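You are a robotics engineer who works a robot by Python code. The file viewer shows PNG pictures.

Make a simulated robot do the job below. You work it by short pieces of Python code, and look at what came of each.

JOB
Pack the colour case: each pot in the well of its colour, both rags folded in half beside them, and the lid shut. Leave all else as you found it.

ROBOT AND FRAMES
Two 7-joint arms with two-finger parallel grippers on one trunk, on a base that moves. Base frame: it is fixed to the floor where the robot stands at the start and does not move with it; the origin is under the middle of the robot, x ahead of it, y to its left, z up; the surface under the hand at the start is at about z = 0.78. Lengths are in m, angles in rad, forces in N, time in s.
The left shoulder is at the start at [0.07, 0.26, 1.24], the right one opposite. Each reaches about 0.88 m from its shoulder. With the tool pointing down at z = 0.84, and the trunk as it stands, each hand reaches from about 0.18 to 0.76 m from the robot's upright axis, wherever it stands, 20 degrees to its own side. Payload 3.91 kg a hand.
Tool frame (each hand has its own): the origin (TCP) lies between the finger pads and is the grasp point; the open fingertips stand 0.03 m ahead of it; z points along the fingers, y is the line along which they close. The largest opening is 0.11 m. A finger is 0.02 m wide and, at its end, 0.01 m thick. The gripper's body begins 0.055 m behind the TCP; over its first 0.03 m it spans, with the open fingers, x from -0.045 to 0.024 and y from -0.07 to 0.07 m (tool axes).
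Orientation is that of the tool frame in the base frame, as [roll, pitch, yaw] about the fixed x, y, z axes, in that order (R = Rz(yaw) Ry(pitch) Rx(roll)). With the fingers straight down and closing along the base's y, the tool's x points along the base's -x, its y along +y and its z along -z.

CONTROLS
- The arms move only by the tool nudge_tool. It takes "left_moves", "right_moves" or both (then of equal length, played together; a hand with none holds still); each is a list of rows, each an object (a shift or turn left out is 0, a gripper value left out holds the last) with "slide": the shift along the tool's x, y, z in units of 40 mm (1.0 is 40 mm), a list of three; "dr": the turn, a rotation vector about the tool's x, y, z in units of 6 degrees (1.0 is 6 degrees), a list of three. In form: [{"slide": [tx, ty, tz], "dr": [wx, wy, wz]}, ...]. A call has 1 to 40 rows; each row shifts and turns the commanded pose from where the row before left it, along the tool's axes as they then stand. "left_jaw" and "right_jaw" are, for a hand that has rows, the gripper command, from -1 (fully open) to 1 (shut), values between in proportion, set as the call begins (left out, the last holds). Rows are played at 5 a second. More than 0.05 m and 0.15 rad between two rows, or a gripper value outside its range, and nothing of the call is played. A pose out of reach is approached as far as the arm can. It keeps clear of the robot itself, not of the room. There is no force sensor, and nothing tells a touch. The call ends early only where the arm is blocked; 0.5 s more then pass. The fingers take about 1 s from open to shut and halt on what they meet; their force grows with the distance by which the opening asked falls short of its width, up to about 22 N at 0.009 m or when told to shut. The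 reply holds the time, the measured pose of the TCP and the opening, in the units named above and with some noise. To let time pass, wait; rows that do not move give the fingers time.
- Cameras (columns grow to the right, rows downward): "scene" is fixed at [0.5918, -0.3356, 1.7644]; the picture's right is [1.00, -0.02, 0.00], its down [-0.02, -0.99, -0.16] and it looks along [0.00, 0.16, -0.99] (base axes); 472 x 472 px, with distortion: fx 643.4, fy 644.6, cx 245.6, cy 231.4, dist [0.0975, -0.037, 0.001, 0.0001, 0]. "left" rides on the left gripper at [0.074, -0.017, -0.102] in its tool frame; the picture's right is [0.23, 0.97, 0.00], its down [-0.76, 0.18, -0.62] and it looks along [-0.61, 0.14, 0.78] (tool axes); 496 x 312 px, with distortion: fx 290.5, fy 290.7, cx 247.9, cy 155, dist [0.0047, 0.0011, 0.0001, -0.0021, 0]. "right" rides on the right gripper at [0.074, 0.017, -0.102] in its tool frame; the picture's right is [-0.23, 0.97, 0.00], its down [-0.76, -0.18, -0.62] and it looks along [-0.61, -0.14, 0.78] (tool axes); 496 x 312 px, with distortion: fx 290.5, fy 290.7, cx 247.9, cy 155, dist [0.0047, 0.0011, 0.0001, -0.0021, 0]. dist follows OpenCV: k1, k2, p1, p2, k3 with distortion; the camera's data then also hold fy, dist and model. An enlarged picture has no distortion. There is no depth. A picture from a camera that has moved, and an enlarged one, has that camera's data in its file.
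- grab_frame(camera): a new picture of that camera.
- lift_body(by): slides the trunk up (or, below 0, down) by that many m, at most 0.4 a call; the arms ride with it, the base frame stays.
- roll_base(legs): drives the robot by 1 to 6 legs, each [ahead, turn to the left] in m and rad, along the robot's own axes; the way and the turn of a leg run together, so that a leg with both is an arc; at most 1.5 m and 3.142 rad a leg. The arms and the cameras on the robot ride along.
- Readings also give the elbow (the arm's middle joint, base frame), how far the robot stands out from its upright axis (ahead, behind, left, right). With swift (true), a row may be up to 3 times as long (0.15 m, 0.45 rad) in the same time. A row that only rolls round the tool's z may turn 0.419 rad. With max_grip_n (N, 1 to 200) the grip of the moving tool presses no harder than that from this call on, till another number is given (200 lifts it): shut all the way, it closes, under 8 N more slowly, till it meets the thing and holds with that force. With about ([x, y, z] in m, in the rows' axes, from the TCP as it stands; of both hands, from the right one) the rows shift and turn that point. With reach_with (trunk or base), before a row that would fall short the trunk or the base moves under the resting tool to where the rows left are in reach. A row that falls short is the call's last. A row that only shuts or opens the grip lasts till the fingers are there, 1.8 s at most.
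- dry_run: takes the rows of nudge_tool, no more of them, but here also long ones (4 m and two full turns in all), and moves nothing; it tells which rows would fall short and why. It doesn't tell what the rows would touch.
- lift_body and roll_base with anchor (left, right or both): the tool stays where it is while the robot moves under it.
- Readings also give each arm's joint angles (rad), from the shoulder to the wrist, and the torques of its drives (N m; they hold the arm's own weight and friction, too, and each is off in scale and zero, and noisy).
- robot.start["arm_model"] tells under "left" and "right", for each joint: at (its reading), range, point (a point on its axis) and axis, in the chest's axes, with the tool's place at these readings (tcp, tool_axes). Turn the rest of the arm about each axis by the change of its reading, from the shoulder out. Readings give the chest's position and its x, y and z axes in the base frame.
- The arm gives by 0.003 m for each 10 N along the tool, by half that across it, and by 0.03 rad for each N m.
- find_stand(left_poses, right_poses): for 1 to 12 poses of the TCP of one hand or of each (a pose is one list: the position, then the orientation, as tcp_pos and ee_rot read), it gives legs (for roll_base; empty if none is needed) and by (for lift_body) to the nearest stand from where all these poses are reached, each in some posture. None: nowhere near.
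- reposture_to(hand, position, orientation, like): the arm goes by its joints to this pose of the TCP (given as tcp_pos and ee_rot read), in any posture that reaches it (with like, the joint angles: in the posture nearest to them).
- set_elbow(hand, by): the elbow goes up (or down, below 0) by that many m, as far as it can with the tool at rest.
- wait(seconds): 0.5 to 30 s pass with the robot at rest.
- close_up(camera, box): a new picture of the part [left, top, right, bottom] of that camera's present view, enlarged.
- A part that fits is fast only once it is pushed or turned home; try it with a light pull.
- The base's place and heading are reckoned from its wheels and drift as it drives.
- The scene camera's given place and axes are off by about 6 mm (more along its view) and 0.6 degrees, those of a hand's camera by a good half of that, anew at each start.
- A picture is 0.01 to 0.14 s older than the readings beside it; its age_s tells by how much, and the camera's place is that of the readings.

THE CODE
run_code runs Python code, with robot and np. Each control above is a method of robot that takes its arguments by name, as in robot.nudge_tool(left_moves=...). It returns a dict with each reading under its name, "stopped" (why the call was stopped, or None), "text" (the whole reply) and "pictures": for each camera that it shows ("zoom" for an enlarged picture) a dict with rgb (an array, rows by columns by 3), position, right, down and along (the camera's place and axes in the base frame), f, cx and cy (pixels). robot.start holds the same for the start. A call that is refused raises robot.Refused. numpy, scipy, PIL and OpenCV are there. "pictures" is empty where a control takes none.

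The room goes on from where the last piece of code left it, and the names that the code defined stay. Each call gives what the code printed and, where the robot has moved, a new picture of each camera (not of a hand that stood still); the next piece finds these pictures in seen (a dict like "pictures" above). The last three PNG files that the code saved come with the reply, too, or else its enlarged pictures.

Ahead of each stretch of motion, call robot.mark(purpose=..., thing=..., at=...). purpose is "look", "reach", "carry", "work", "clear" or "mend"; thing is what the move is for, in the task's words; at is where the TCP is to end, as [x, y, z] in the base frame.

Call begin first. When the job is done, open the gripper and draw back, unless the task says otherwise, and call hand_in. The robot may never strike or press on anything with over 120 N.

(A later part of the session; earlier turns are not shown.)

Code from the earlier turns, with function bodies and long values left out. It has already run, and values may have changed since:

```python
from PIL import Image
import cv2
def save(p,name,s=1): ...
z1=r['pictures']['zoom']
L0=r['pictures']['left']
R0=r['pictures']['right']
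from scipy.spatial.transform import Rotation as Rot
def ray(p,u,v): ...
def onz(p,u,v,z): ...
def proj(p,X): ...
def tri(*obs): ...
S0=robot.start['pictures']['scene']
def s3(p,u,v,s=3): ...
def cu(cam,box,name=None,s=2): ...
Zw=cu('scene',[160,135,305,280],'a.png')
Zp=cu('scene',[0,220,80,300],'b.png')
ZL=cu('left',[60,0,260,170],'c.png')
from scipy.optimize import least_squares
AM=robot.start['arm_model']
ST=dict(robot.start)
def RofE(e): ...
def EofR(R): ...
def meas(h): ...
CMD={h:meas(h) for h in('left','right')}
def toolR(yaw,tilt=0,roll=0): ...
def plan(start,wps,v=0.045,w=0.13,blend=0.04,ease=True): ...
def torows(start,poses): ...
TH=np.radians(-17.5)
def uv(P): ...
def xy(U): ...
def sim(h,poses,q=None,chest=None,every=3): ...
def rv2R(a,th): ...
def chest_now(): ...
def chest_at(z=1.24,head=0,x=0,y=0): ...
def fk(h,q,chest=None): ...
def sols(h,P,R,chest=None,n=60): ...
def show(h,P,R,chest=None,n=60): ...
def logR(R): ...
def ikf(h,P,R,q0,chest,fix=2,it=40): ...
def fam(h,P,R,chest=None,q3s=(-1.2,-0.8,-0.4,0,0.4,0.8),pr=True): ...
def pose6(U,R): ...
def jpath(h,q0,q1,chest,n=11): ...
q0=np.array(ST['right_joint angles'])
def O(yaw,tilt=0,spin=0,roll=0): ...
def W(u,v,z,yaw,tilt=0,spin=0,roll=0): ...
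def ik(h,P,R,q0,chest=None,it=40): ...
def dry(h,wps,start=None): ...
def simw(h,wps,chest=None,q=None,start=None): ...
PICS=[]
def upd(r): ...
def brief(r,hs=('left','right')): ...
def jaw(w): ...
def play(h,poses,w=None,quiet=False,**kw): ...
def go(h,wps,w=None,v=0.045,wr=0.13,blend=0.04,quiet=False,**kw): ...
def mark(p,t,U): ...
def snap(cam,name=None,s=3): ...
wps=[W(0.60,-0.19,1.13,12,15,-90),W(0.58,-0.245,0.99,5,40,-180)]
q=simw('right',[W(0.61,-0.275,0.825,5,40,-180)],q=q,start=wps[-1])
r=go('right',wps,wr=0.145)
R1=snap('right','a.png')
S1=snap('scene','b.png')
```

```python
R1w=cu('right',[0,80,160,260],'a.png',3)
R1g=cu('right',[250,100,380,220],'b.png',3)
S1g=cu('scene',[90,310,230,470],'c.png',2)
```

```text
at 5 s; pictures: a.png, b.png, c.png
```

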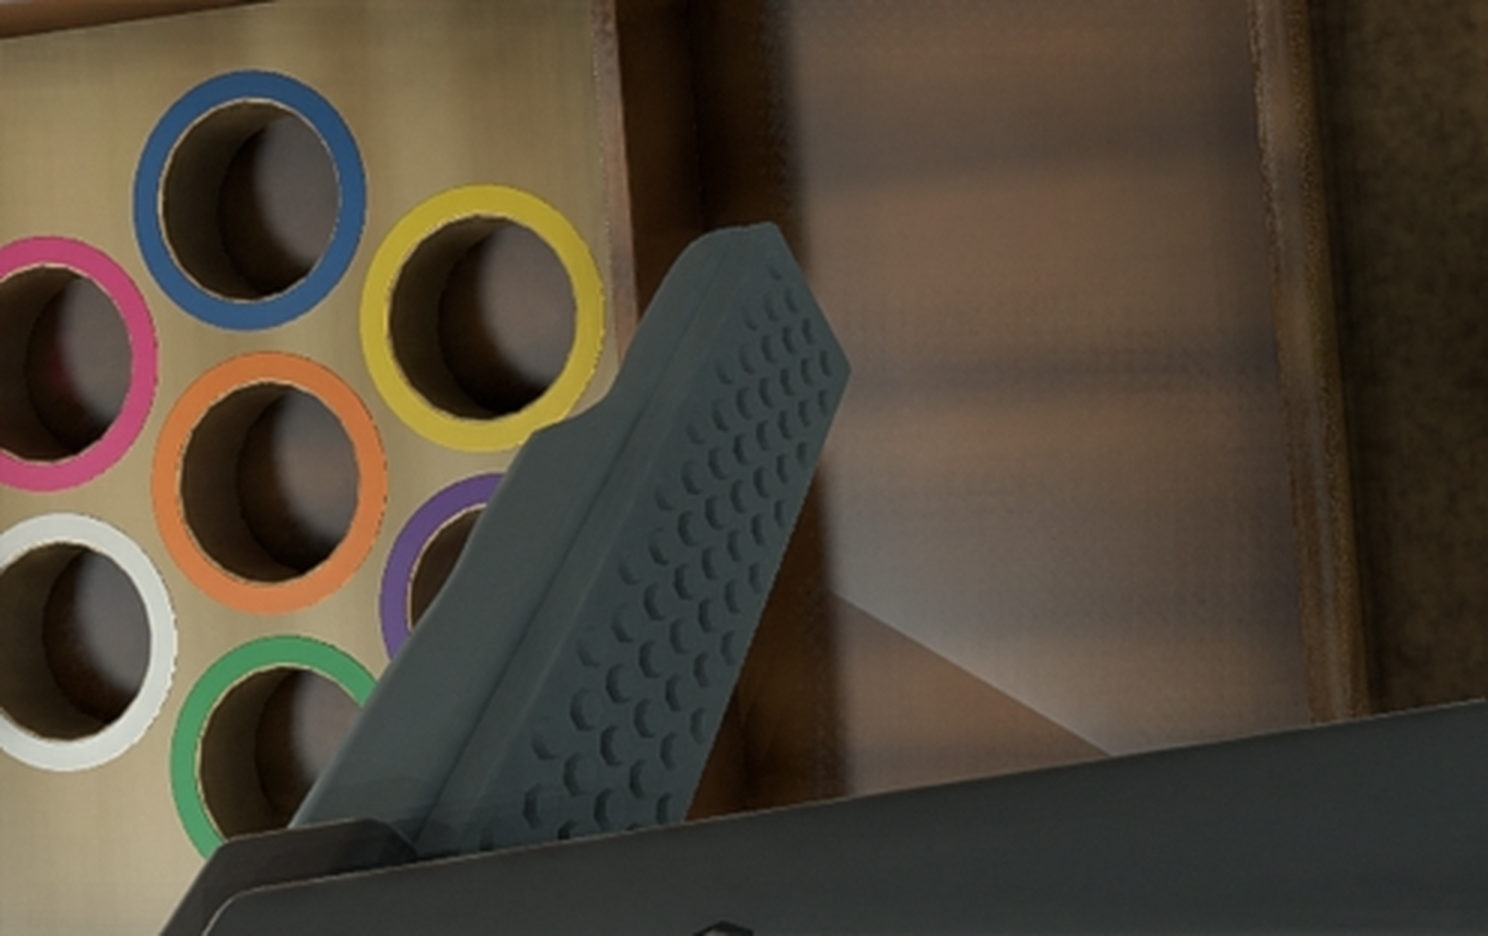

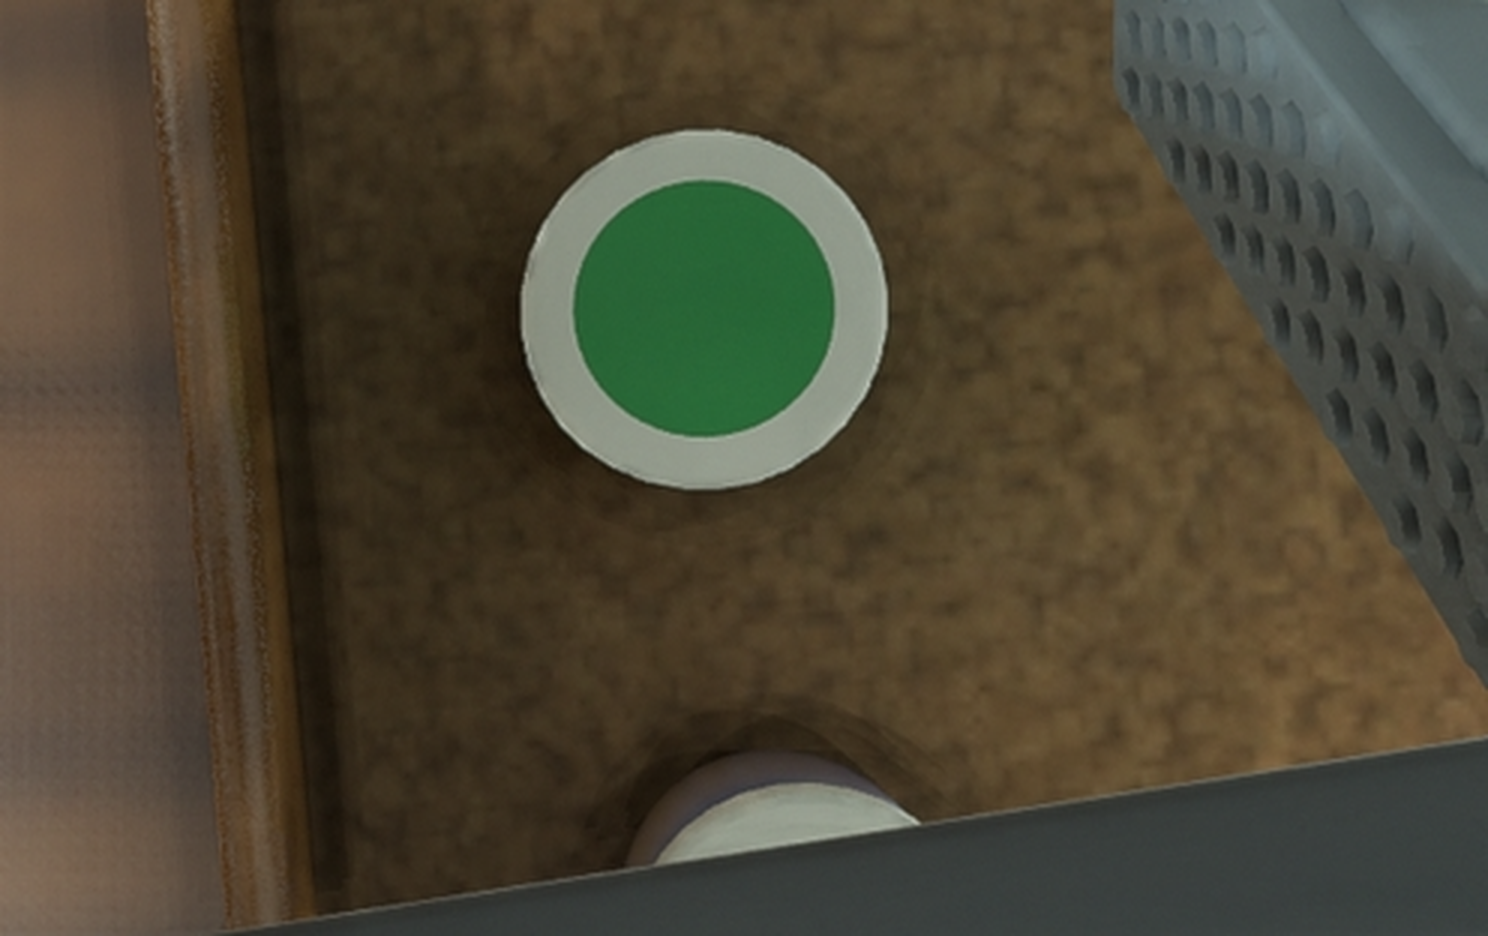

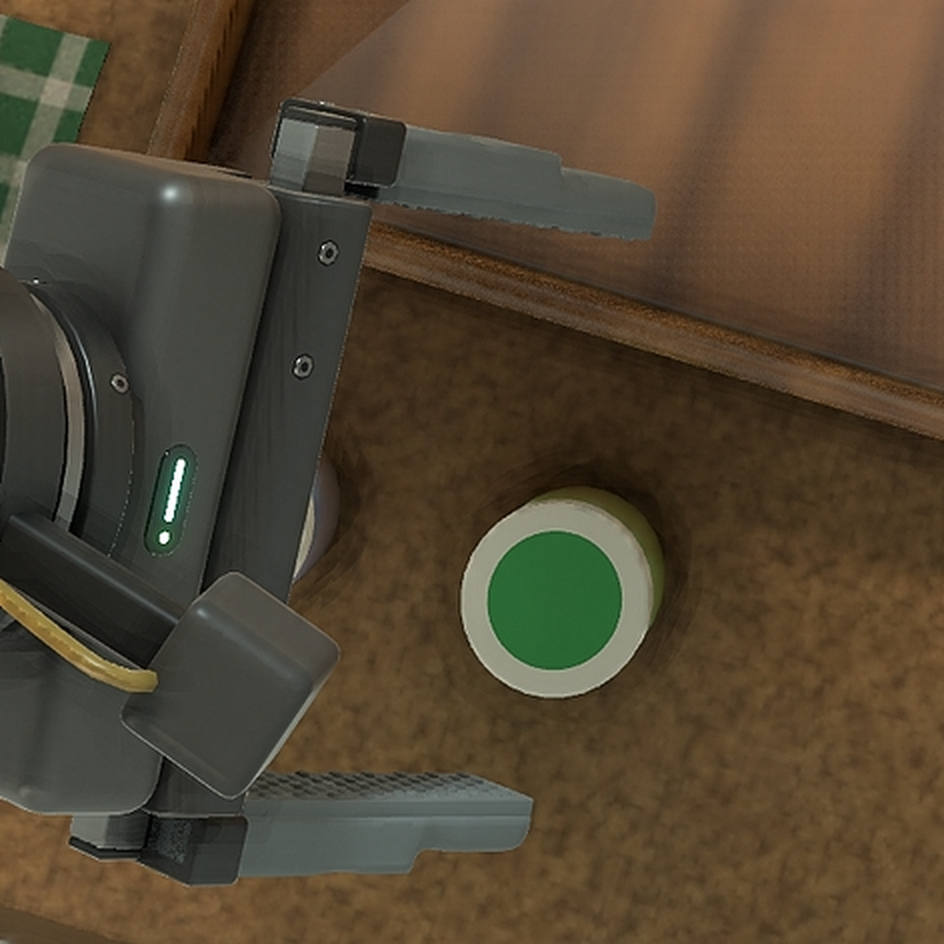

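```python
from scipy.ndimage import map_coordinates, gaussian_filter
from PIL import ImageDraw
CAL={c:np.zeros(6) for c in('scene','left','right')}
def cor(p,c=None):
    c=CAL[p['cam']] if c is None else c
    A=np.array([p['right'],p['down'],p['along']]).T; U_,_,Vt=np.linalg.svd(A); A=U_@Vt
    B=A@Rot.from_rotvec(c[3:]).as_matrix(); q=dict(p); q['position']=np.array(p['position'])+A@c[:3]; q['right'],q['down'],q['along']=B.T
    return q
for p,c in [(S0,'scene'),(Zw,'scene'),(Zp,'scene'),(z1,'scene'),(S1g,'scene'),(ZL,'left'),(L0,'left'),(R0,'right'),(R1w,'right'),(R1g,'right')]: p['cam']=c
_cu=cu
def cu(cam,box,name=None,s=2):
    p=_cu(cam,box,name,s); p['cam']=cam; return p
def norm_pts(p,px):
    K=np.array([[p['f'],0,p['cx']],[0,p.get('fy',p['f']),p['cy']],[0,0,1.]])
    return cv2.undistortPoints(np.array(px,float).reshape(-1,1,2),K,np.array(p.get('dist',np.zeros(5)),float))[:,0]
def back(q,n,z):
    r=n[:,:1]*q['right']+n[:,1:]*q['down']+q['along']; t=(z-q['position'][2])/r[:,2]
    return q['position']+r*t[:,None],t
def fitc(X):
    c=np.linalg.lstsq(np.c_[2*X[:,:2],np.ones(len(X))],(X[:,:2]**2).sum(1),rcond=None)[0]
    return c[:2],np.sqrt(c[2]+c[:2]@c[:2])
def edges(p,C,R,search=0.003,iters=3,N=72,thr=12,fixR=True):
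    "edge pixels of a horizontal circle whose inside rim has one colour"
    q=cor(p); img=gaussian_filter(p['rgb'].astype(float),(0.6,0.6,0)); H,Wd=img.shape[:2]; C=np.array(C,float)
    for it in range(iters):
        a=np.linspace(0,2*np.pi,N,endpoint=False); d=np.c_[np.cos(a),np.sin(a),0*a]
        rs=np.linspace(R-search-0.002,R+search+0.001,61)
        px=proj(q,(C+d[:,None]*rs[None,:,None]).reshape(-1,3)).reshape(N,-1,2)
        ok=(px[...,0].min(1)>1)&(px[...,0].max(1)<Wd-2)&(px[...,1].min(1)>1)&(px[...,1].max(1)<H-2)
        prof=np.stack([map_coordinates(img[...,k],[px[...,1],px[...,0]],order=1,mode='nearest') for k in range(3)],-1)
        col=np.median(prof[ok][:,np.argmin(abs(rs-(R-0.0022)))],0)
        dist=np.linalg.norm(prof-col,axis=2); pts=[]; dr=rs[1]-rs[0]
        for i in np.where(ok)[0]:
            ins=np.where(dist[i]<28)[0]
            if len(ins)<3: continue
            j=ins[0]
            while j<60 and dist[i,j]<28: j+=1
            if j>=58: continue
            k=min(60,j+int(0.001/dr)+1); k0=max(0,j-int(0.0012/dr)-1)
            a0,a1=prof[i,k0],prof[i,k]
            if np.linalg.norm(a1-a0)<thr*2: continue
            s=(prof[i,k0:k+1]-a0)@(a1-a0)/np.sum((a1-a0)**2); m=np.argmax(s>0.5)
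            if m==0: continue
            f=k0+m-1+(0.5-s[m-1])/(s[m]-s[m-1]); pts.append([np.interp(f,np.arange(61),px[i,:,0]),np.interp(f,np.arange(61),px[i,:,1])])
        pts=np.array(pts)
        if len(pts)<8: return None,C,R
        X,_=back(q,norm_pts(p,pts),C[2])
        o=least_squares(lambda v:np.r_[np.linalg.norm(X[:,:2]-v[:2],axis=1)-v[2],0.3*(v[2]-R)],[C[0],C[1],R],loss='cauchy',f_scale=2e-4,x_scale=1e-3)
        C[:2]=o.x[:2]; R=o.x[2]; keep=np.abs(o.fun[:-1])<5e-4; search=max(0.0015,search*0.6)
    return pts[keep],C,R
OBS=[]  # (picture, feature, kind, normalized pts)
def addc(p,name,u,v,s,z,R,kind,search=0.003):
    C=onz(cor(p),(u+.5)/s-.5,(v+.5)/s-.5,z); pts,C,R=edges(p,C,R,search)
    if pts is None: print(name,'failed'); return
    OBS.append((p,name,kind,norm_pts(p,pts))); print(p['cam'],name,len(pts),np.round(uv(C),4),'R %.4f'%R); return C
for n,(u,v) in dict(white=(404,192),pink=(671,268),green=(200,379),orange=(469,457),blue=(738,534),purple=(264,648),yellow=(534,727)).items(): addc(Zw,'w_'+n,u,v,2,0.80,0.030,'ring')
for n,(u,v) in dict(white=(58,642),pink=(42,364),green=(285,765),orange=(270,482),blue=(251,200),yellow=(483,317)).items(): addc(R1w,'w_'+n,u,v,3,0.80,0.030,'ring')
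for n,(u,v) in dict(blue=(1235,103),pink=(1372,45),yellow=(1150,30)).items(): addc(R0,'w_'+n,u,v,3,0.80,0.030,'ring')
for n,(u,v) in dict(blue=(257,10),pink=(424,15)).items(): addc(ZL,'w_'+n,u,v,2,0.80,0.030,'ring')
addc(R1g,'p_green',704,308,3,0.83,0.0155,'disc');addc(S1g,'p_green',555,600,2,0.83,0.0155,'disc')
addc(R0,'p_yellow',706,309,3,0.83,0.0155,'disc');addc(z1,'p_yellow',838,688,2,0.83,0.0155,'disc');addc(ZL,'p_purple',455,437,2,0.83,0.0155,'disc')
```

```text
scene w_white 52 [0.5562 0.0979 0.8   ] R 0.0303
scene w_pink 58 [0.6222 0.098  0.8   ] R 0.0303
scene w_green 72 [0.5236 0.041  0.8   ] R 0.0304
scene w_orange 72 [0.5893 0.0411 0.8   ] R 0.0304
scene w_blue 72 [0.6552 0.0411 0.8   ] R 0.0304
scene w_purple 72 [ 0.5566 -0.0159  0.8   ] R 0.0304
scene w_yellow 72 [ 0.6222 -0.016   0.8   ] R 0.0303
right w_white 48 [0.549  0.0872 0.8   ] R 0.0306
right w_pink 44 [0.6156 0.0869 0.8   ] R 0.0305
right w_green 37 [0.516  0.0296 0.8   ] R 0.0307
right w_orange 69 [0.5823 0.0298 0.8   ] R 0.0306
right w_blue 72 [0.6486 0.0296 0.8   ] R 0.0305
right w_yellow 68 [ 0.6153 -0.0278  0.8   ] R 0.0305
right w_blue 68 [0.6545 0.0266 0.8   ] R 0.0295
right w_pink 32 [0.6223 0.0831 0.8   ] R 0.0292
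right w_yellow 43 [ 0.621  -0.0296  0.8   ] R 0.0301
left w_blue 38 [0.6541 0.0245 0.8   ] R 0.0305
left w_pink 29 [0.6215 0.0827 0.8   ] R 0.0302
right p_green 72 [ 0.5898 -0.2822  0.83  ] R 0.0158
scene p_green 72 [ 0.5979 -0.2682  0.83  ] R 0.0158
right p_yellow 72 [ 0.7805 -0.2442  0.83  ] R 0.0156
p_yellow failed
left p_purple 72 [0.7867 0.1598 0.83  ] R 0.0155
at 5 s; pictures: none, as the robot has not moved
```

```python
Rf=cu('right',[120,40,400,200],'a.png',3)
Lf=cu('left',[96,40,376,200],'b.png',3)
def crop(p,u,v,r=14,s=10):
    im=Image.fromarray(p['rgb']).crop((u-r,v-r,u+r,v+r)).resize((2*r*s,2*r*s),Image.BICUBIC); return im
tiles=[crop(R1,*a) for a in [(52,278),(132,267),(356,235),(463,220)]]+[crop(L0,*a) for a in [(14,243),(144,259),(402,292),(486,300)]]
M=Image.new('RGB',(1120,560))
for i,t in enumerate(tiles): M.paste(t,(280*(i%4),280*(i//4)))
M.save('c.png')
```

```text
at 5 s; pictures: a.png, b.png, c.png
```

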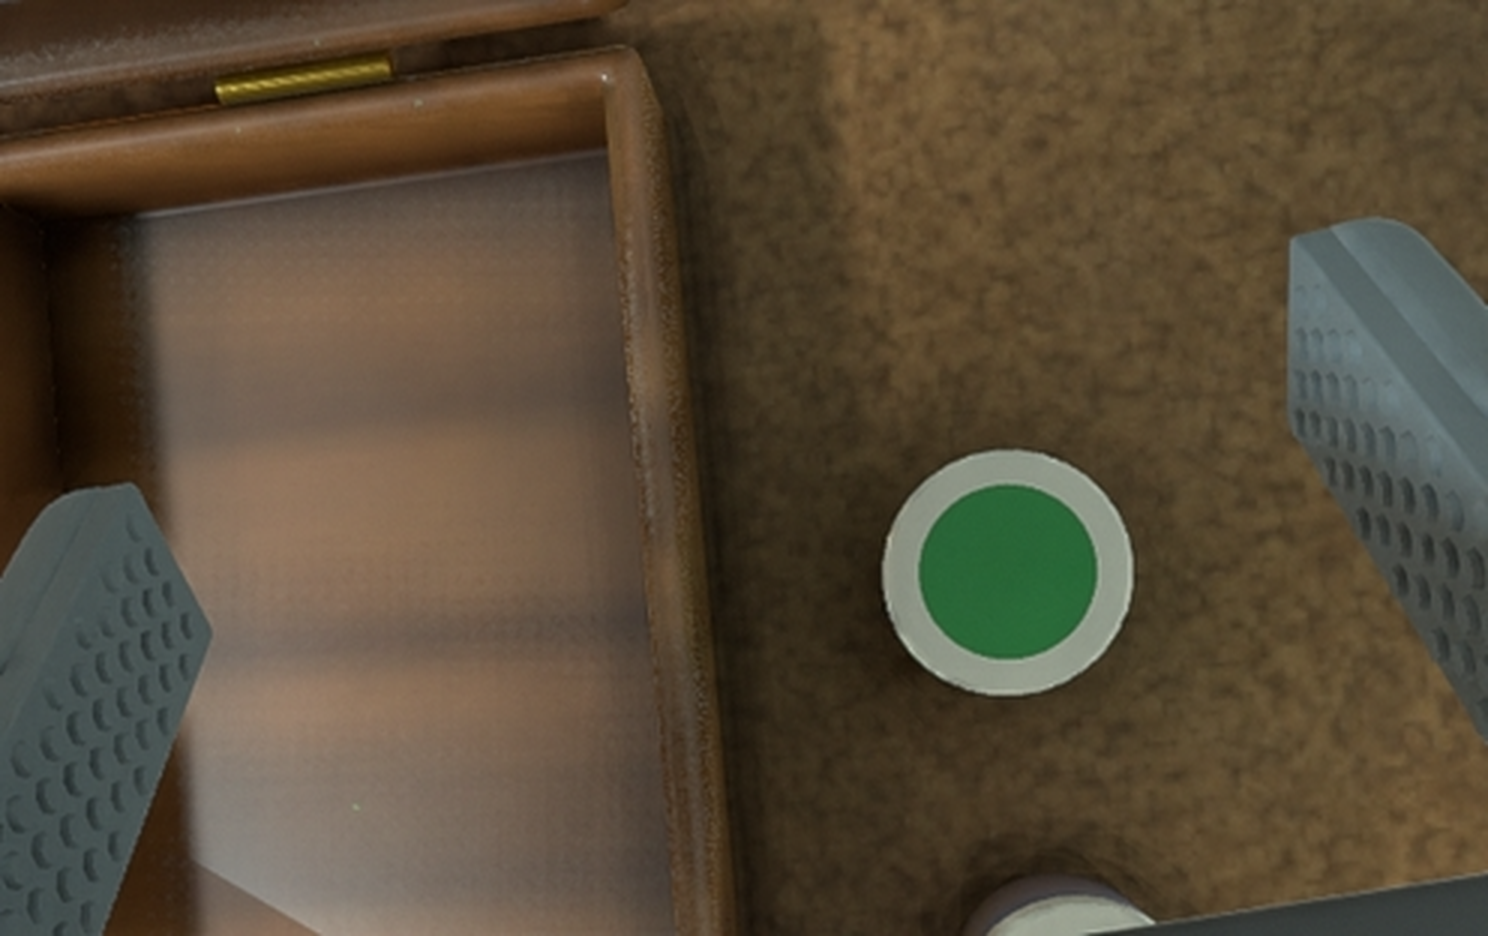

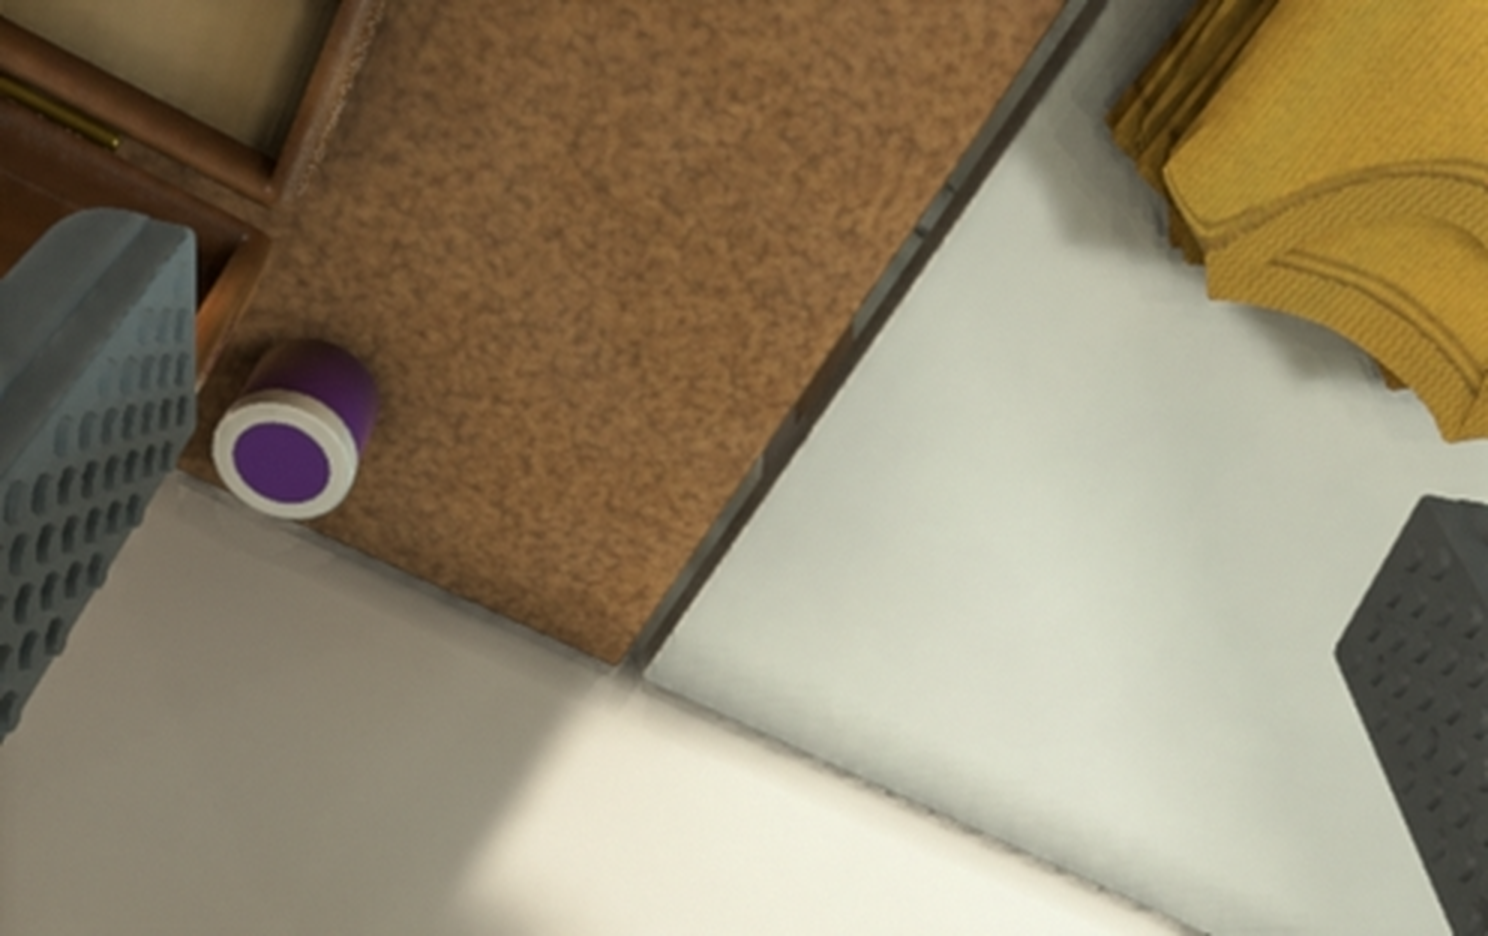

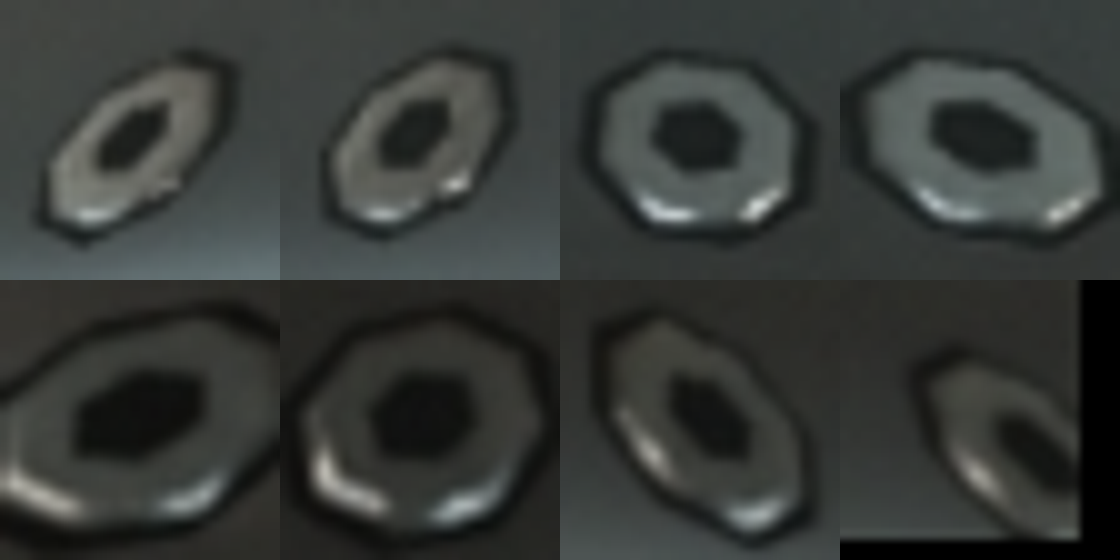

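```python
for p in (R1,R1g,Rf):
    pts,C,R=edges(p,xy([0.5898,-0.2822,0.83]),0.0158); print(np.round(uv(C),5),R, proj(R1,C))
for p in (S1,S1g):
    pts,C,R=edges(p,xy([0.5979,-0.2682,0.83]),0.0158); print(np.round(uv(C),5),R, proj(S1,C))
```

```text
[ 0.5901 -0.2821  0.83  ] 0.015417493444913747 [[309.4401 139.1874]]
[ 0.5898 -0.2822  0.83  ] 0.015798234990268736 [[309.6583 139.4847]]
[ 0.5898 -0.2822  0.83  ] 0.015764462031447303 [[309.595  139.4682]]
[ 0.5974 -0.268   0.83  ] 0.015284576085742968 [[173.4125 410.7019]]
[ 0.5979 -0.2682  0.83  ] 0.015788521927157986 [[173.6808 411.0217]]
at 5 s; pictures: none, as the robot has not moved
```

```python
def Kof(p): return np.array([[p['f'],0,p['cx']-.5],[0,p.get('fy',p['f']),p['cy']-.5],[0,0,1.]]),np.array(p.get('dist',np.zeros(5)),float)
def norm_pts(p,px): return cv2.undistortPoints(np.array(px,float).reshape(-1,1,2),*Kof(p))[:,0]
def ray(p,u,v):
    x,y=norm_pts(p,[u,v])[0]; r=x*np.array(p['right'])+y*np.array(p['down'])+np.array(p['along']); return np.array(p['position']),r/np.linalg.norm(r)
def proj(p,X):
    X=np.atleast_2d(X)-np.array(p['position']); c=np.stack([X@p['right'],X@p['down'],X@p['along']],1)
    return cv2.projectPoints(c,np.zeros(3),np.zeros(3),*Kof(p))[0][:,0]
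OBS=[(p,n,k,pts+0.5/p['f']) for p,n,k,pts in OBS]
def px(u,v,s): return [(u+.5)/s-.5,(v+.5)/s-.5]
# nominal mounts in the tool frames
def mount(p,P,R):
    A=np.array([p['right'],p['down'],p['along']]).T; return R.T@(np.array(p['position'])-P),R.T@A
print(mount(R1,*meas('right'))); print(mount(L0,*meas('left')))
print(mount(robot.start['pictures']['right'],np.array(robot.start['right_tcp_pos']),RofE(robot.start['right_ee_rot'])))
```

```text
(array([ 0.073 ,  0.0164, -0.1015]), array([[-0.2281, -0.7616, -0.6067],
       [ 0.9736, -0.1779, -0.1425],
       [ 0.0006, -0.6233,  0.782 ]]))
(array([ 0.0737, -0.0179, -0.1012]), array([[ 0.2271, -0.7612, -0.6074],
       [ 0.9738,  0.1773,  0.1416],
       [-0.0002, -0.6238,  0.7817]]))
(array([ 0.0735,  0.0166, -0.1011]), array([[-0.2275, -0.762 , -0.6063],
       [ 0.9738, -0.1771, -0.1429],
       [ 0.0015, -0.623 ,  0.7823]]))
at 5 s; pictures: none, as the robot has not moved
```

```python
def avgpose(cam,n=6):
    ps=[robot.grab_frame(camera=cam) for _ in range(n)]
    d={k:np.mean([r['pictures'][cam][k] for r in ps],0) for k in('position','right','down','along')}
    p=dict(ps[-1]['pictures'][cam]); p.update(d); p['rgb']=np.mean([r['pictures'][cam]['rgb'] for r in ps],0).round().astype(np.uint8); p['cam']=cam
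    if cam!='scene' and cam+'_tcp_pos' in ps[0]:
        p['P']=np.mean([r[cam+'_tcp_pos'] for r in ps],0); p['R']=Rot.from_euler('xyz',[r[cam+'_ee_rot'] for r in ps]).mean().as_matrix()
    print(np.std([r['pictures'][cam]['position'] for r in ps],0), list(ps[0].keys())[:6])
    return p
Ra=avgpose('right'); La=avgpose('left')
for p in (R1,R1w,R1g,Rf): print(p['position'],p['along'])
print(Ra['position'],Ra['along'])
```

```text
[0. 0. 0.] ['stopped', 'text', 'taken', 'pictures']
[0. 0. 0.] ['stopped', 'text', 'taken', 'pictures']
[ 0.4672 -0.4222  1.1146] [ 0.0691  0.1279 -0.9894]
[ 0.4672 -0.4222  1.1146] [ 0.0691  0.1279 -0.9894]
[ 0.4672 -0.4222  1.1146] [ 0.0691  0.1279 -0.9894]
[ 0.4672 -0.4222  1.1146] [ 0.0691  0.1279 -0.9894]
[ 0.4672 -0.4222  1.1146] [ 0.0691  0.1279 -0.9894]
at 5 s; pictures: none, as the robot has not moved
```

```python
def orth(A): U_,_,Vt=np.linalg.svd(A); return U_@Vt
MNT={'right':(np.array([0.0736,0.017,-0.1014]),orth(np.array([[-0.2276,-0.7616,-0.6068],[0.9738,-0.1774,-0.1422],[0,-0.6233,0.782]]))),
     'left':(np.array([0.0736,-0.017,-0.1014]),orth(np.array([[0.2276,-0.7616,-0.6068],[0.9738,0.1774,0.1422],[0,-0.6233,0.782]])))}
def toolof(p):
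    A=orth(np.array([p['right'],p['down'],p['along']]).T); m,M=MNT[p['cam']]; R=A@M.T; return np.array(p['position'])-R@m,R
TOBS=[] # picture, tool pose, feature, normalized pt, sigma(rad)
for nm,a in zip(['s-1','s-2','s+2','s+1'],[(51.0,277.55),(131.05,266.0),(355.15,234.25),(462.75,219.25)]): TOBS.append((R1,toolof(R1),nm,norm_pts(R1,a)[0],0.3/290))
for nm,a in zip(['s-1','s-2','s+2','s+1'],[(13.55,242.05),(143.75,258.05),(402.45,291.15),(491.65,302.85)]): TOBS.append((L0,toolof(L0),nm,norm_pts(L0,a)[0],0.3/290))
for nm,a in zip(['f-+','f--','f++','f+-'],[(133,483),(213,633),(1290,238),(1289,425)]): TOBS.append((Rf,toolof(Rf),nm,norm_pts(Rf,px(*a,3))[0],1.0/290))
for nm,a in zip(['f-+','f--','f++','f+-'],[(195,230),(195,425),(1424,494),(1335,653)]): TOBS.append((Lf,toolof(Lf),nm,norm_pts(Lf,px(*a,3))[0],1.0/290))
for nm,a in zip(['s-1','s-2'],[(328,252),(303,367)]): TOBS.append((S1g,toolof(R1),nm,norm_pts(S1g,px(*a,2))[0],0.5/640))
POBS=[]
def addp(p,name,u,v,s,sig=0.7): POBS.append((p,name,norm_pts(p,px(u,v,s))[0],sig/(290 if p['cam']!='scene' else 640)))
addp(Rf,'hR1',218,93,3,.5);addp(Rf,'hR0',391,67,3,.5);addp(z1,'hR1',704,265,2,.5);addp(z1,'hR0',673,379,2,.5);addp(R0,'hR0',845,190,3);addp(R0,'hR1',913,196,3)
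addp(ZL,'hL0',255,171,2);addp(ZL,'hL1',342,216,2);addp(R0,'hL0',1241,223,3);addp(R0,'hL1',1306,228,3);addp(S0,'hL0',940,639,3);addp(S0,'hL1',958,569,3)
FE={}; PAR=dict(ringz=0.80,ringR=0.0304,discz=0.83,discR=0.0157,sx=0.016,sz=-0.062,sy1=0.045,sy2=0.025,fx=0.01,fy=0.055,fz=0.03)
def solve(pr=True):
    names=sorted({o[1] for o in OBS}); pn=sorted({o[1] for o in POBS}); pk=list(PAR)
    poses=sorted({(o[0]['cam'],)+tuple(o[0]['position']) for o in OBS+POBS if o[0]['cam']!='scene'})
    for p,n,k,pts in OBS:
        if n not in FE: FE[n]=fitc(back(cor(p),pts,PAR[k+'z'])[0])[0]
    for n in pn:
        if n not in FE:
            ob=[(cor(o[0]),o[2]) for o in POBS if o[1]==n]; FE[n]=back(ob[0][0],ob[0][1][None],0.82)[0][0]
    x0=np.r_[np.concatenate([CAL[c] for c in('scene','left','right')]),[PAR[k] for k in pk],np.concatenate([FE[n] for n in names+pn]),np.zeros(6*len(poses))]
    def un(x):
        c={k:x[6*i:6*i+6] for i,k in enumerate(('scene','left','right'))}; P=dict(zip(pk,x[18:18+len(pk)])); i=18+len(pk); F={}
        for n in names: F[n]=x[i:i+2]; i+=2
        for n in pn: F[n]=x[i:i+3]; i+=3
        return c,P,F,dict(zip(poses,x[i:].reshape(-1,6)))
    def res(x,det=False):
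        c,P,F,D=un(x); r=[c['scene']/[.004,.004,.008,.007,.007,.007],c['left']/[.0025,.0025,.004,.004,.004,.004],c['right']/[.0025,.0025,.004,.004,.004,.004],[(P['fx']-0.01)/0.001,(P['fy']-0.055)/0.0005,(P['fz']-0.03)/0.001]]
        r+=[d/[.0003,.0003,.0003,.001,.001,.001] for d in D.values()]; cache={}
        def cq(p):
            k=(p['cam'],)+tuple(p['position'])
            if k not in cache: cache[k]=cor(p,c[p['cam']]+D.get(k,0))
            return cache[k]
        for p,n,k,pts in OBS:
            X,t=back(cq(p),pts,P[k+'z']); e=np.linalg.norm(X[:,:2]-F[n],axis=1)-P[k+'R']
            r.append(e/(t*0.3/p['f']+0.00005)/np.sqrt(len(e)/6))
            if det: print(p['cam'],n,'%.2f %.2f'%(e.mean()*1e3,e.std()*1e3),end=' | ')
        def pe(q,X,n): d=X-q['position']; return np.array([d@q['right'],d@q['down']])/(d@q['along'])-n
        for p,n,a,s in POBS:
            r.append(pe(cq(p),F[n],a)/s)
        for p,(TP,TR),n,a,s in TOBS:
            sg=1 if n[1]=='+' else -1
            X=[P['sx'],sg*P['sy'+n[2]],P['sz']] if n[0]=='s' else [(1 if n[2]=='+' else -1)*P['fx'],sg*P['fy'],P['fz']]
            r.append(pe(cor(p,c[p['cam']]),TP+TR@X,a)/s)
            if det: print(p['cam'],n,np.round(r[-1],1),end=' | ')
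        return np.concatenate(r)
    o=least_squares(res,x0,x_scale=1e-3,loss='soft_l1',f_scale=2); c,P,F,D=un(o.x)
    CAL.update(c);PAR.update(P);FE.update(F); sd=np.sqrt(np.diag(np.linalg.inv(o.jac.T@o.jac)))
    if pr:
        res(o.x,True); print('\ncost',o.cost)
    for i,k in enumerate(c): print(k,np.round(c[k][:3]*1e3,1),np.round(np.degrees(c[k][3:]),2),'sd',np.round(sd[6*i:6*i+3]*1e3,1))
    print({k:(round(P[k],4),round(s*1e3,1)) for k,s in zip(pk,sd[18:])})
    for n in F: print(n,np.round(uv(np.r_[F[n],0][:3]),4),end='; ')
solve()
```

```text
scene w_white 0.01 0.07 | scene w_pink -0.00 0.10 | scene w_green 0.07 0.04 | scene w_orange 0.06 0.08 | scene w_blue 0.05 0.07 | scene w_purple 0.08 0.04 | scene w_yellow 0.02 0.05 | right w_white -0.01 0.16 | right w_pink -0.00 0.11 | right w_green 0.01 0.08 | right w_orange 0.02 0.15 | right w_blue -0.11 0.12 | right w_yellow -0.05 0.14 | right w_blue -0.61 0.35 | right w_pink -0.29 0.25 | right w_yellow -0.16 0.15 | left w_blue -0.11 0.10 | left w_pink -0.06 0.30 | right p_green 0.10 0.03 | scene p_green 0.05 0.04 | right p_yellow -0.12 0.10 | left p_purple -0.56 0.13 | right s-1 [-0.4  0.1] | right s-2 [0.3 0.2] | right s+2 [-0. -0.] | right s+1 [-0.  -0.3] | left s-1 [ 0.4 -0.3] | left s-2 [-0.4  0.2] | left s+2 [-0.3  0.1] | left s+1 [0.2 0.2] | right f-+ [0.2 0.1] | right f-- [0.2 0.1] | right f++ [0.1 0. ] | right f+- [-0.2 -0.4] | left f-+ [-0.1 -0.1] | left f-- [0.3 0.5] | left f++ [ 0.2 -0.5] | left f+- [-0.1 -0.6] | scene s-1 [0.2 0.2] | scene s-2 [ 0.2 -0.2] | 
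cost 43.962789183453744
scene [-1.1  1.9  2. ] [-0.59 -0.4   0.35] sd [2.1 2.3 1.8]
left [-1.1 -4.2  7.9] [ 0.12 -0.18 -0.17] sd [0.3 0.7 1.4]
right [-3.2 -2.8 -1.1] [0.01 0.28 0.22] sd [0.2 0.7 1.4]
{'ringz': (np.float64(0.8047), np.float64(1.8)), 'ringR': (np.float64(0.03), np.float64(0.1)), 'discz': (np.float64(0.8308), np.float64(2.5)), 'discR': (np.float64(0.0157), np.float64(0.1)), 'sx': (np.float64(0.0235), np.float64(0.7)), 'sz': (np.float64(-0.0643), np.float64(1.3)), 'sy1': (np.float64(0.0454), np.float64(0.5)), 'sy2': (np.float64(0.0249), np.float64(0.3)), 'fx': (np.float64(0.0096), np.float64(0.2)), 'fy': (np.float64(0.0553), np.float64(0.4)), 'fz': (np.float64(0.0289), np.float64(0.9))}
p_green [ 0.5925 -0.281   0.    ]; p_purple [0.7827 0.1581 0.    ]; p_yellow [ 0.7778 -0.2436  0.    ]; w_blue [0.6513 0.0259 0.    ]; w_green [0.5208 0.0265 0.    ]; w_orange [0.586  0.0262 0.    ]; w_pink [0.619  0.0824 0.    ]; w_purple [ 0.5532 -0.03    0.    ]; w_white [0.5535 0.0827 0.    ]; w_yellow [ 0.6182 -0.0304  0.    ]; hL0 [0.7066 0.0451 0.8238]; hL1 [0.7061 0.0813 0.8252]; hR0 [ 0.7055 -0.1721  0.8212]; hR1 [ 0.7051 -0.1364  0.8229];
at 5 s; pictures: none, as the robot has not moved
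```

```python
def oz(p,u,v,s,z): return np.round(uv(onz(cor(p),*px(u,v,s),z)),4)
def tr(*obs):
    X,e=tri(*[(cor(p),*px(u,v,s)) for p,u,v,s in obs]); return np.round(uv(X),4),e
print('case corners', [oz(S0,*a,3,0.822) for a in [(535,357),(977,475),(786,1167),(315,1025)]])
print('inner corners', [oz(S0,*a,3,0.822) for a in [(543,372),(964,488),(774,1145),(336,1015)]])
print('divider',oz(S0,424,741,3,0.815),oz(S0,851,868,3,0.815), tr((S0,851,868,3),(R1,334,204,3),(R0,1032,179,3)))
print('inner BR rim',tr((z1,604,500,2),(Rf,606,80,3),(R0,769,165,3)))
print('inner BR floor',tr((z1,600,490,2),(Rf,608,150,3),(R0,772,148,3)))
print('lid R inner',tr((z1,866,697,2),(R0,768,558,3)),'outer',tr((S0,1003,1297,3),(R0,750,600,3)))
print('lid corners', [oz(S0,*a,3,1.04) for a in [(1190,360),(1245,378),(1003,1297),(940,1278)]])
print('lid bottom', tr((z1,640,535,2),(R1,712,104,3),(R0,753,192,3)))
print('handle',[oz(S0,*a,3,1.07) for a in [(1152,705),(1098,915)]],[oz(S0,*a,3,1.04) for a in [(1132,706),(1078,913)]])
print('wall back',oz(S0,1308,250,3,0.78),oz(S0,1005,1416,3,0.78),oz(Lf,620,668,3,0.78),oz(Lf,180,470,3,0.78),oz(R0,463,338,3,0.78),tr((S0,1306,252,3),(Lf,620,668,3)))
print('wall right',oz(R1,1203,0,3,0.78),oz(R1,1232,290,3,0.78),oz(S1,0,1340,3,0.78),oz(S1,260,1400,3,0.78))
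X=np.array([onz(cor(R1g),*px(u,v,3),0.829) for u,v in [(655,862),(700,815),(790,783),(870,793),(918,825)]]); print('5th pot',[uv(np.r_[fitc(X)[0],0]),fitc(X)[1]])
o=least_squares(lambda c:np.linalg.norm(X[:,:2]-c,axis=1)-0.022,X[2,:2]-[0.02,0]); print(uv(np.r_[o.x,0]))
print('white',oz(Zp,249,329,2,0.831))
print('red',[oz(S0,*a,3,0.782) for a in [(104,319),(461,423),(566,83),(213,0)]])
print('green',[oz(S0,*a,3,0.782) for a in [(301,950),(0,843)]],oz(S1,143,1337,3,0.782))
print('table',oz(S0,0,400,3,0.78),oz(S0,143,0,3,0.78),oz(S0,400,2,3,0.78))
# well geometry
for nm,(u,v) in dict(inL=(372,457),inR=(567,457),inT=(469,360),inB=(469,554)).items(): print(nm,np.linalg.norm(onz(cor(Zw),*px(u,v,2),0.805)[:2]-FE['w_orange']))
for z in (0.78,0.785,0.79): print(z,np.linalg.norm(onz(cor(R1w),*px(238,480,3),z)[:2]-FE['w_orange']))
for z in (0.775,0.78,0.785): print(z,np.linalg.norm(onz(cor(Zp),*px(540,385,2),z)[:2]-onz(cor(Zp),*px(249,329,2),0.831)[:2]))
```

```text
case corners [array([0.4726, 0.1276, 0.822 ]), array([0.7027, 0.1302, 0.822 ]), array([ 0.7032, -0.2192,  0.822 ]), array([ 0.469 , -0.2181,  0.822 ])]
inner corners [array([0.4787, 0.1213, 0.822 ]), array([0.6983, 0.122 , 0.822 ]), array([ 0.695 , -0.2111,  0.822 ]), array([ 0.4771, -0.2109,  0.822 ])]
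divider [ 0.4759 -0.0734  0.815 ] [ 0.6953 -0.0751  0.815 ] (array([ 0.6944, -0.0744,  0.8174]), [0.0012, 0.0002, 0.0014])
inner BR rim (array([ 0.6961, -0.214 ,  0.8193]), [0.0017, 0.0011, 0.001])
inner BR floor (array([ 0.6938, -0.2114,  0.7948]), [0.0005, 0.0022, 0.0017])
lid R inner (array([ 0.7556, -0.2185,  1.0529]), [0.0022, 0.0022]) outer (array([ 0.7788, -0.2212,  1.0513]), [0.0003, 0.0003])
lid corners [array([0.7604, 0.1326, 1.04  ]), array([0.7823, 0.1313, 1.04  ]), array([ 0.7807, -0.2228,  1.04  ]), array([ 0.7576, -0.2229,  1.04  ])]
lid bottom (array([ 0.7088, -0.2202,  0.8221]), [0.0012, 0.0011, 0.0023])
handle [array([ 0.7752, -0.0071,  1.07  ]), array([ 0.7754, -0.0851,  1.07  ])] [array([ 0.773 , -0.0036,  1.04  ]), array([ 0.7729, -0.0839,  1.04  ])]
wall back [0.8389 0.3063 0.78  ] [ 0.8369 -0.3032  0.78  ] [0.8424 0.3073 0.78  ] [0.841  0.1258 0.78  ] [ 0.8371 -0.4003  0.78  ] (array([0.8378, 0.3045, 0.7847]), [0.0016, 0.0016])
wall right [ 0.7372 -0.3974  0.78  ] [ 0.6306 -0.3966  0.78  ] [ 0.3627 -0.4024  0.78  ] [ 0.4911 -0.3953  0.78  ]
5th pot [array([ 0.5119, -0.286 ,  0.    ]), np.float64(0.02112727454946542)]
[ 0.5109 -0.286   0.    ]
white [ 0.313  -0.1235  0.831 ]
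red [array([0.2425, 0.0954, 0.782 ]), array([0.4376, 0.0942, 0.782 ]), array([0.4367, 0.2882, 0.782 ]), array([0.2427, 0.2791, 0.782 ])]
green [array([ 0.4423, -0.1882,  0.782 ]), array([ 0.2815, -0.1784,  0.782 ])] [ 0.4283 -0.3827  0.782 ]
table [0.2045 0.0392 0.78  ] [0.2064 0.2693 0.78  ] [0.3377 0.3075 0.78  ]
inL 0.022213848983752657
inR 0.02309487182456939
inT 0.022629539304598503
inB 0.023233063225433424
0.78 0.030803791145860324
0.785 0.0260952604624719
0.79 0.02138717654614759
0.775 0.018360718430671316
0.78 0.01996795171603952
0.785 0.021588821216310023
at 5 s; pictures: none, as the robot has not moved
```

```python
GP=np.array([0,0,0.020])
def Wg(u,v,z,yaw,tilt=40,spin=-180,g=GP,roll=0):
    R=O(yaw,tilt,spin,roll); return (xy([u,v,z])-R@g,R)
def U2(n): return uv(np.r_[FE[n][:2],0])[:2]
g=U2('p_green'); top=PAR['discz']
wps=[Wg(g[0]-0.008,g[1],0.875,5),Wg(g[0],g[1],top-0.007,5)]
print(dry('right',wps))
mark('reach','green pot',uv(wps[-1][0]))
go('right',wps,w=0.068,v=0.03)
R2=snap('right','a.png'); R2z=cu('right',[150,60,370,200],'b.png',3)
```

```text
every row is in reach
stopped: None t 6.8 chest [-0.0004, -0.0005, 1.2382]
right uv [ 0.581  -0.2812  0.8392] dP(mm) [1.3 1.  0.1] dR(deg) [ 0.12 -0.04  0.05] w 0.0685 
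   q [1.489, -0.079, 2.239, 2.03, 1.091, -1.052, -0.161] elbow [ 0.503 -0.108  1.189] tq [21.78, -0.68, -4.59, 0.38, 0.08, -0.84, 0.04]
at 7 s; pictures: scene, right, a.png, b.png
```

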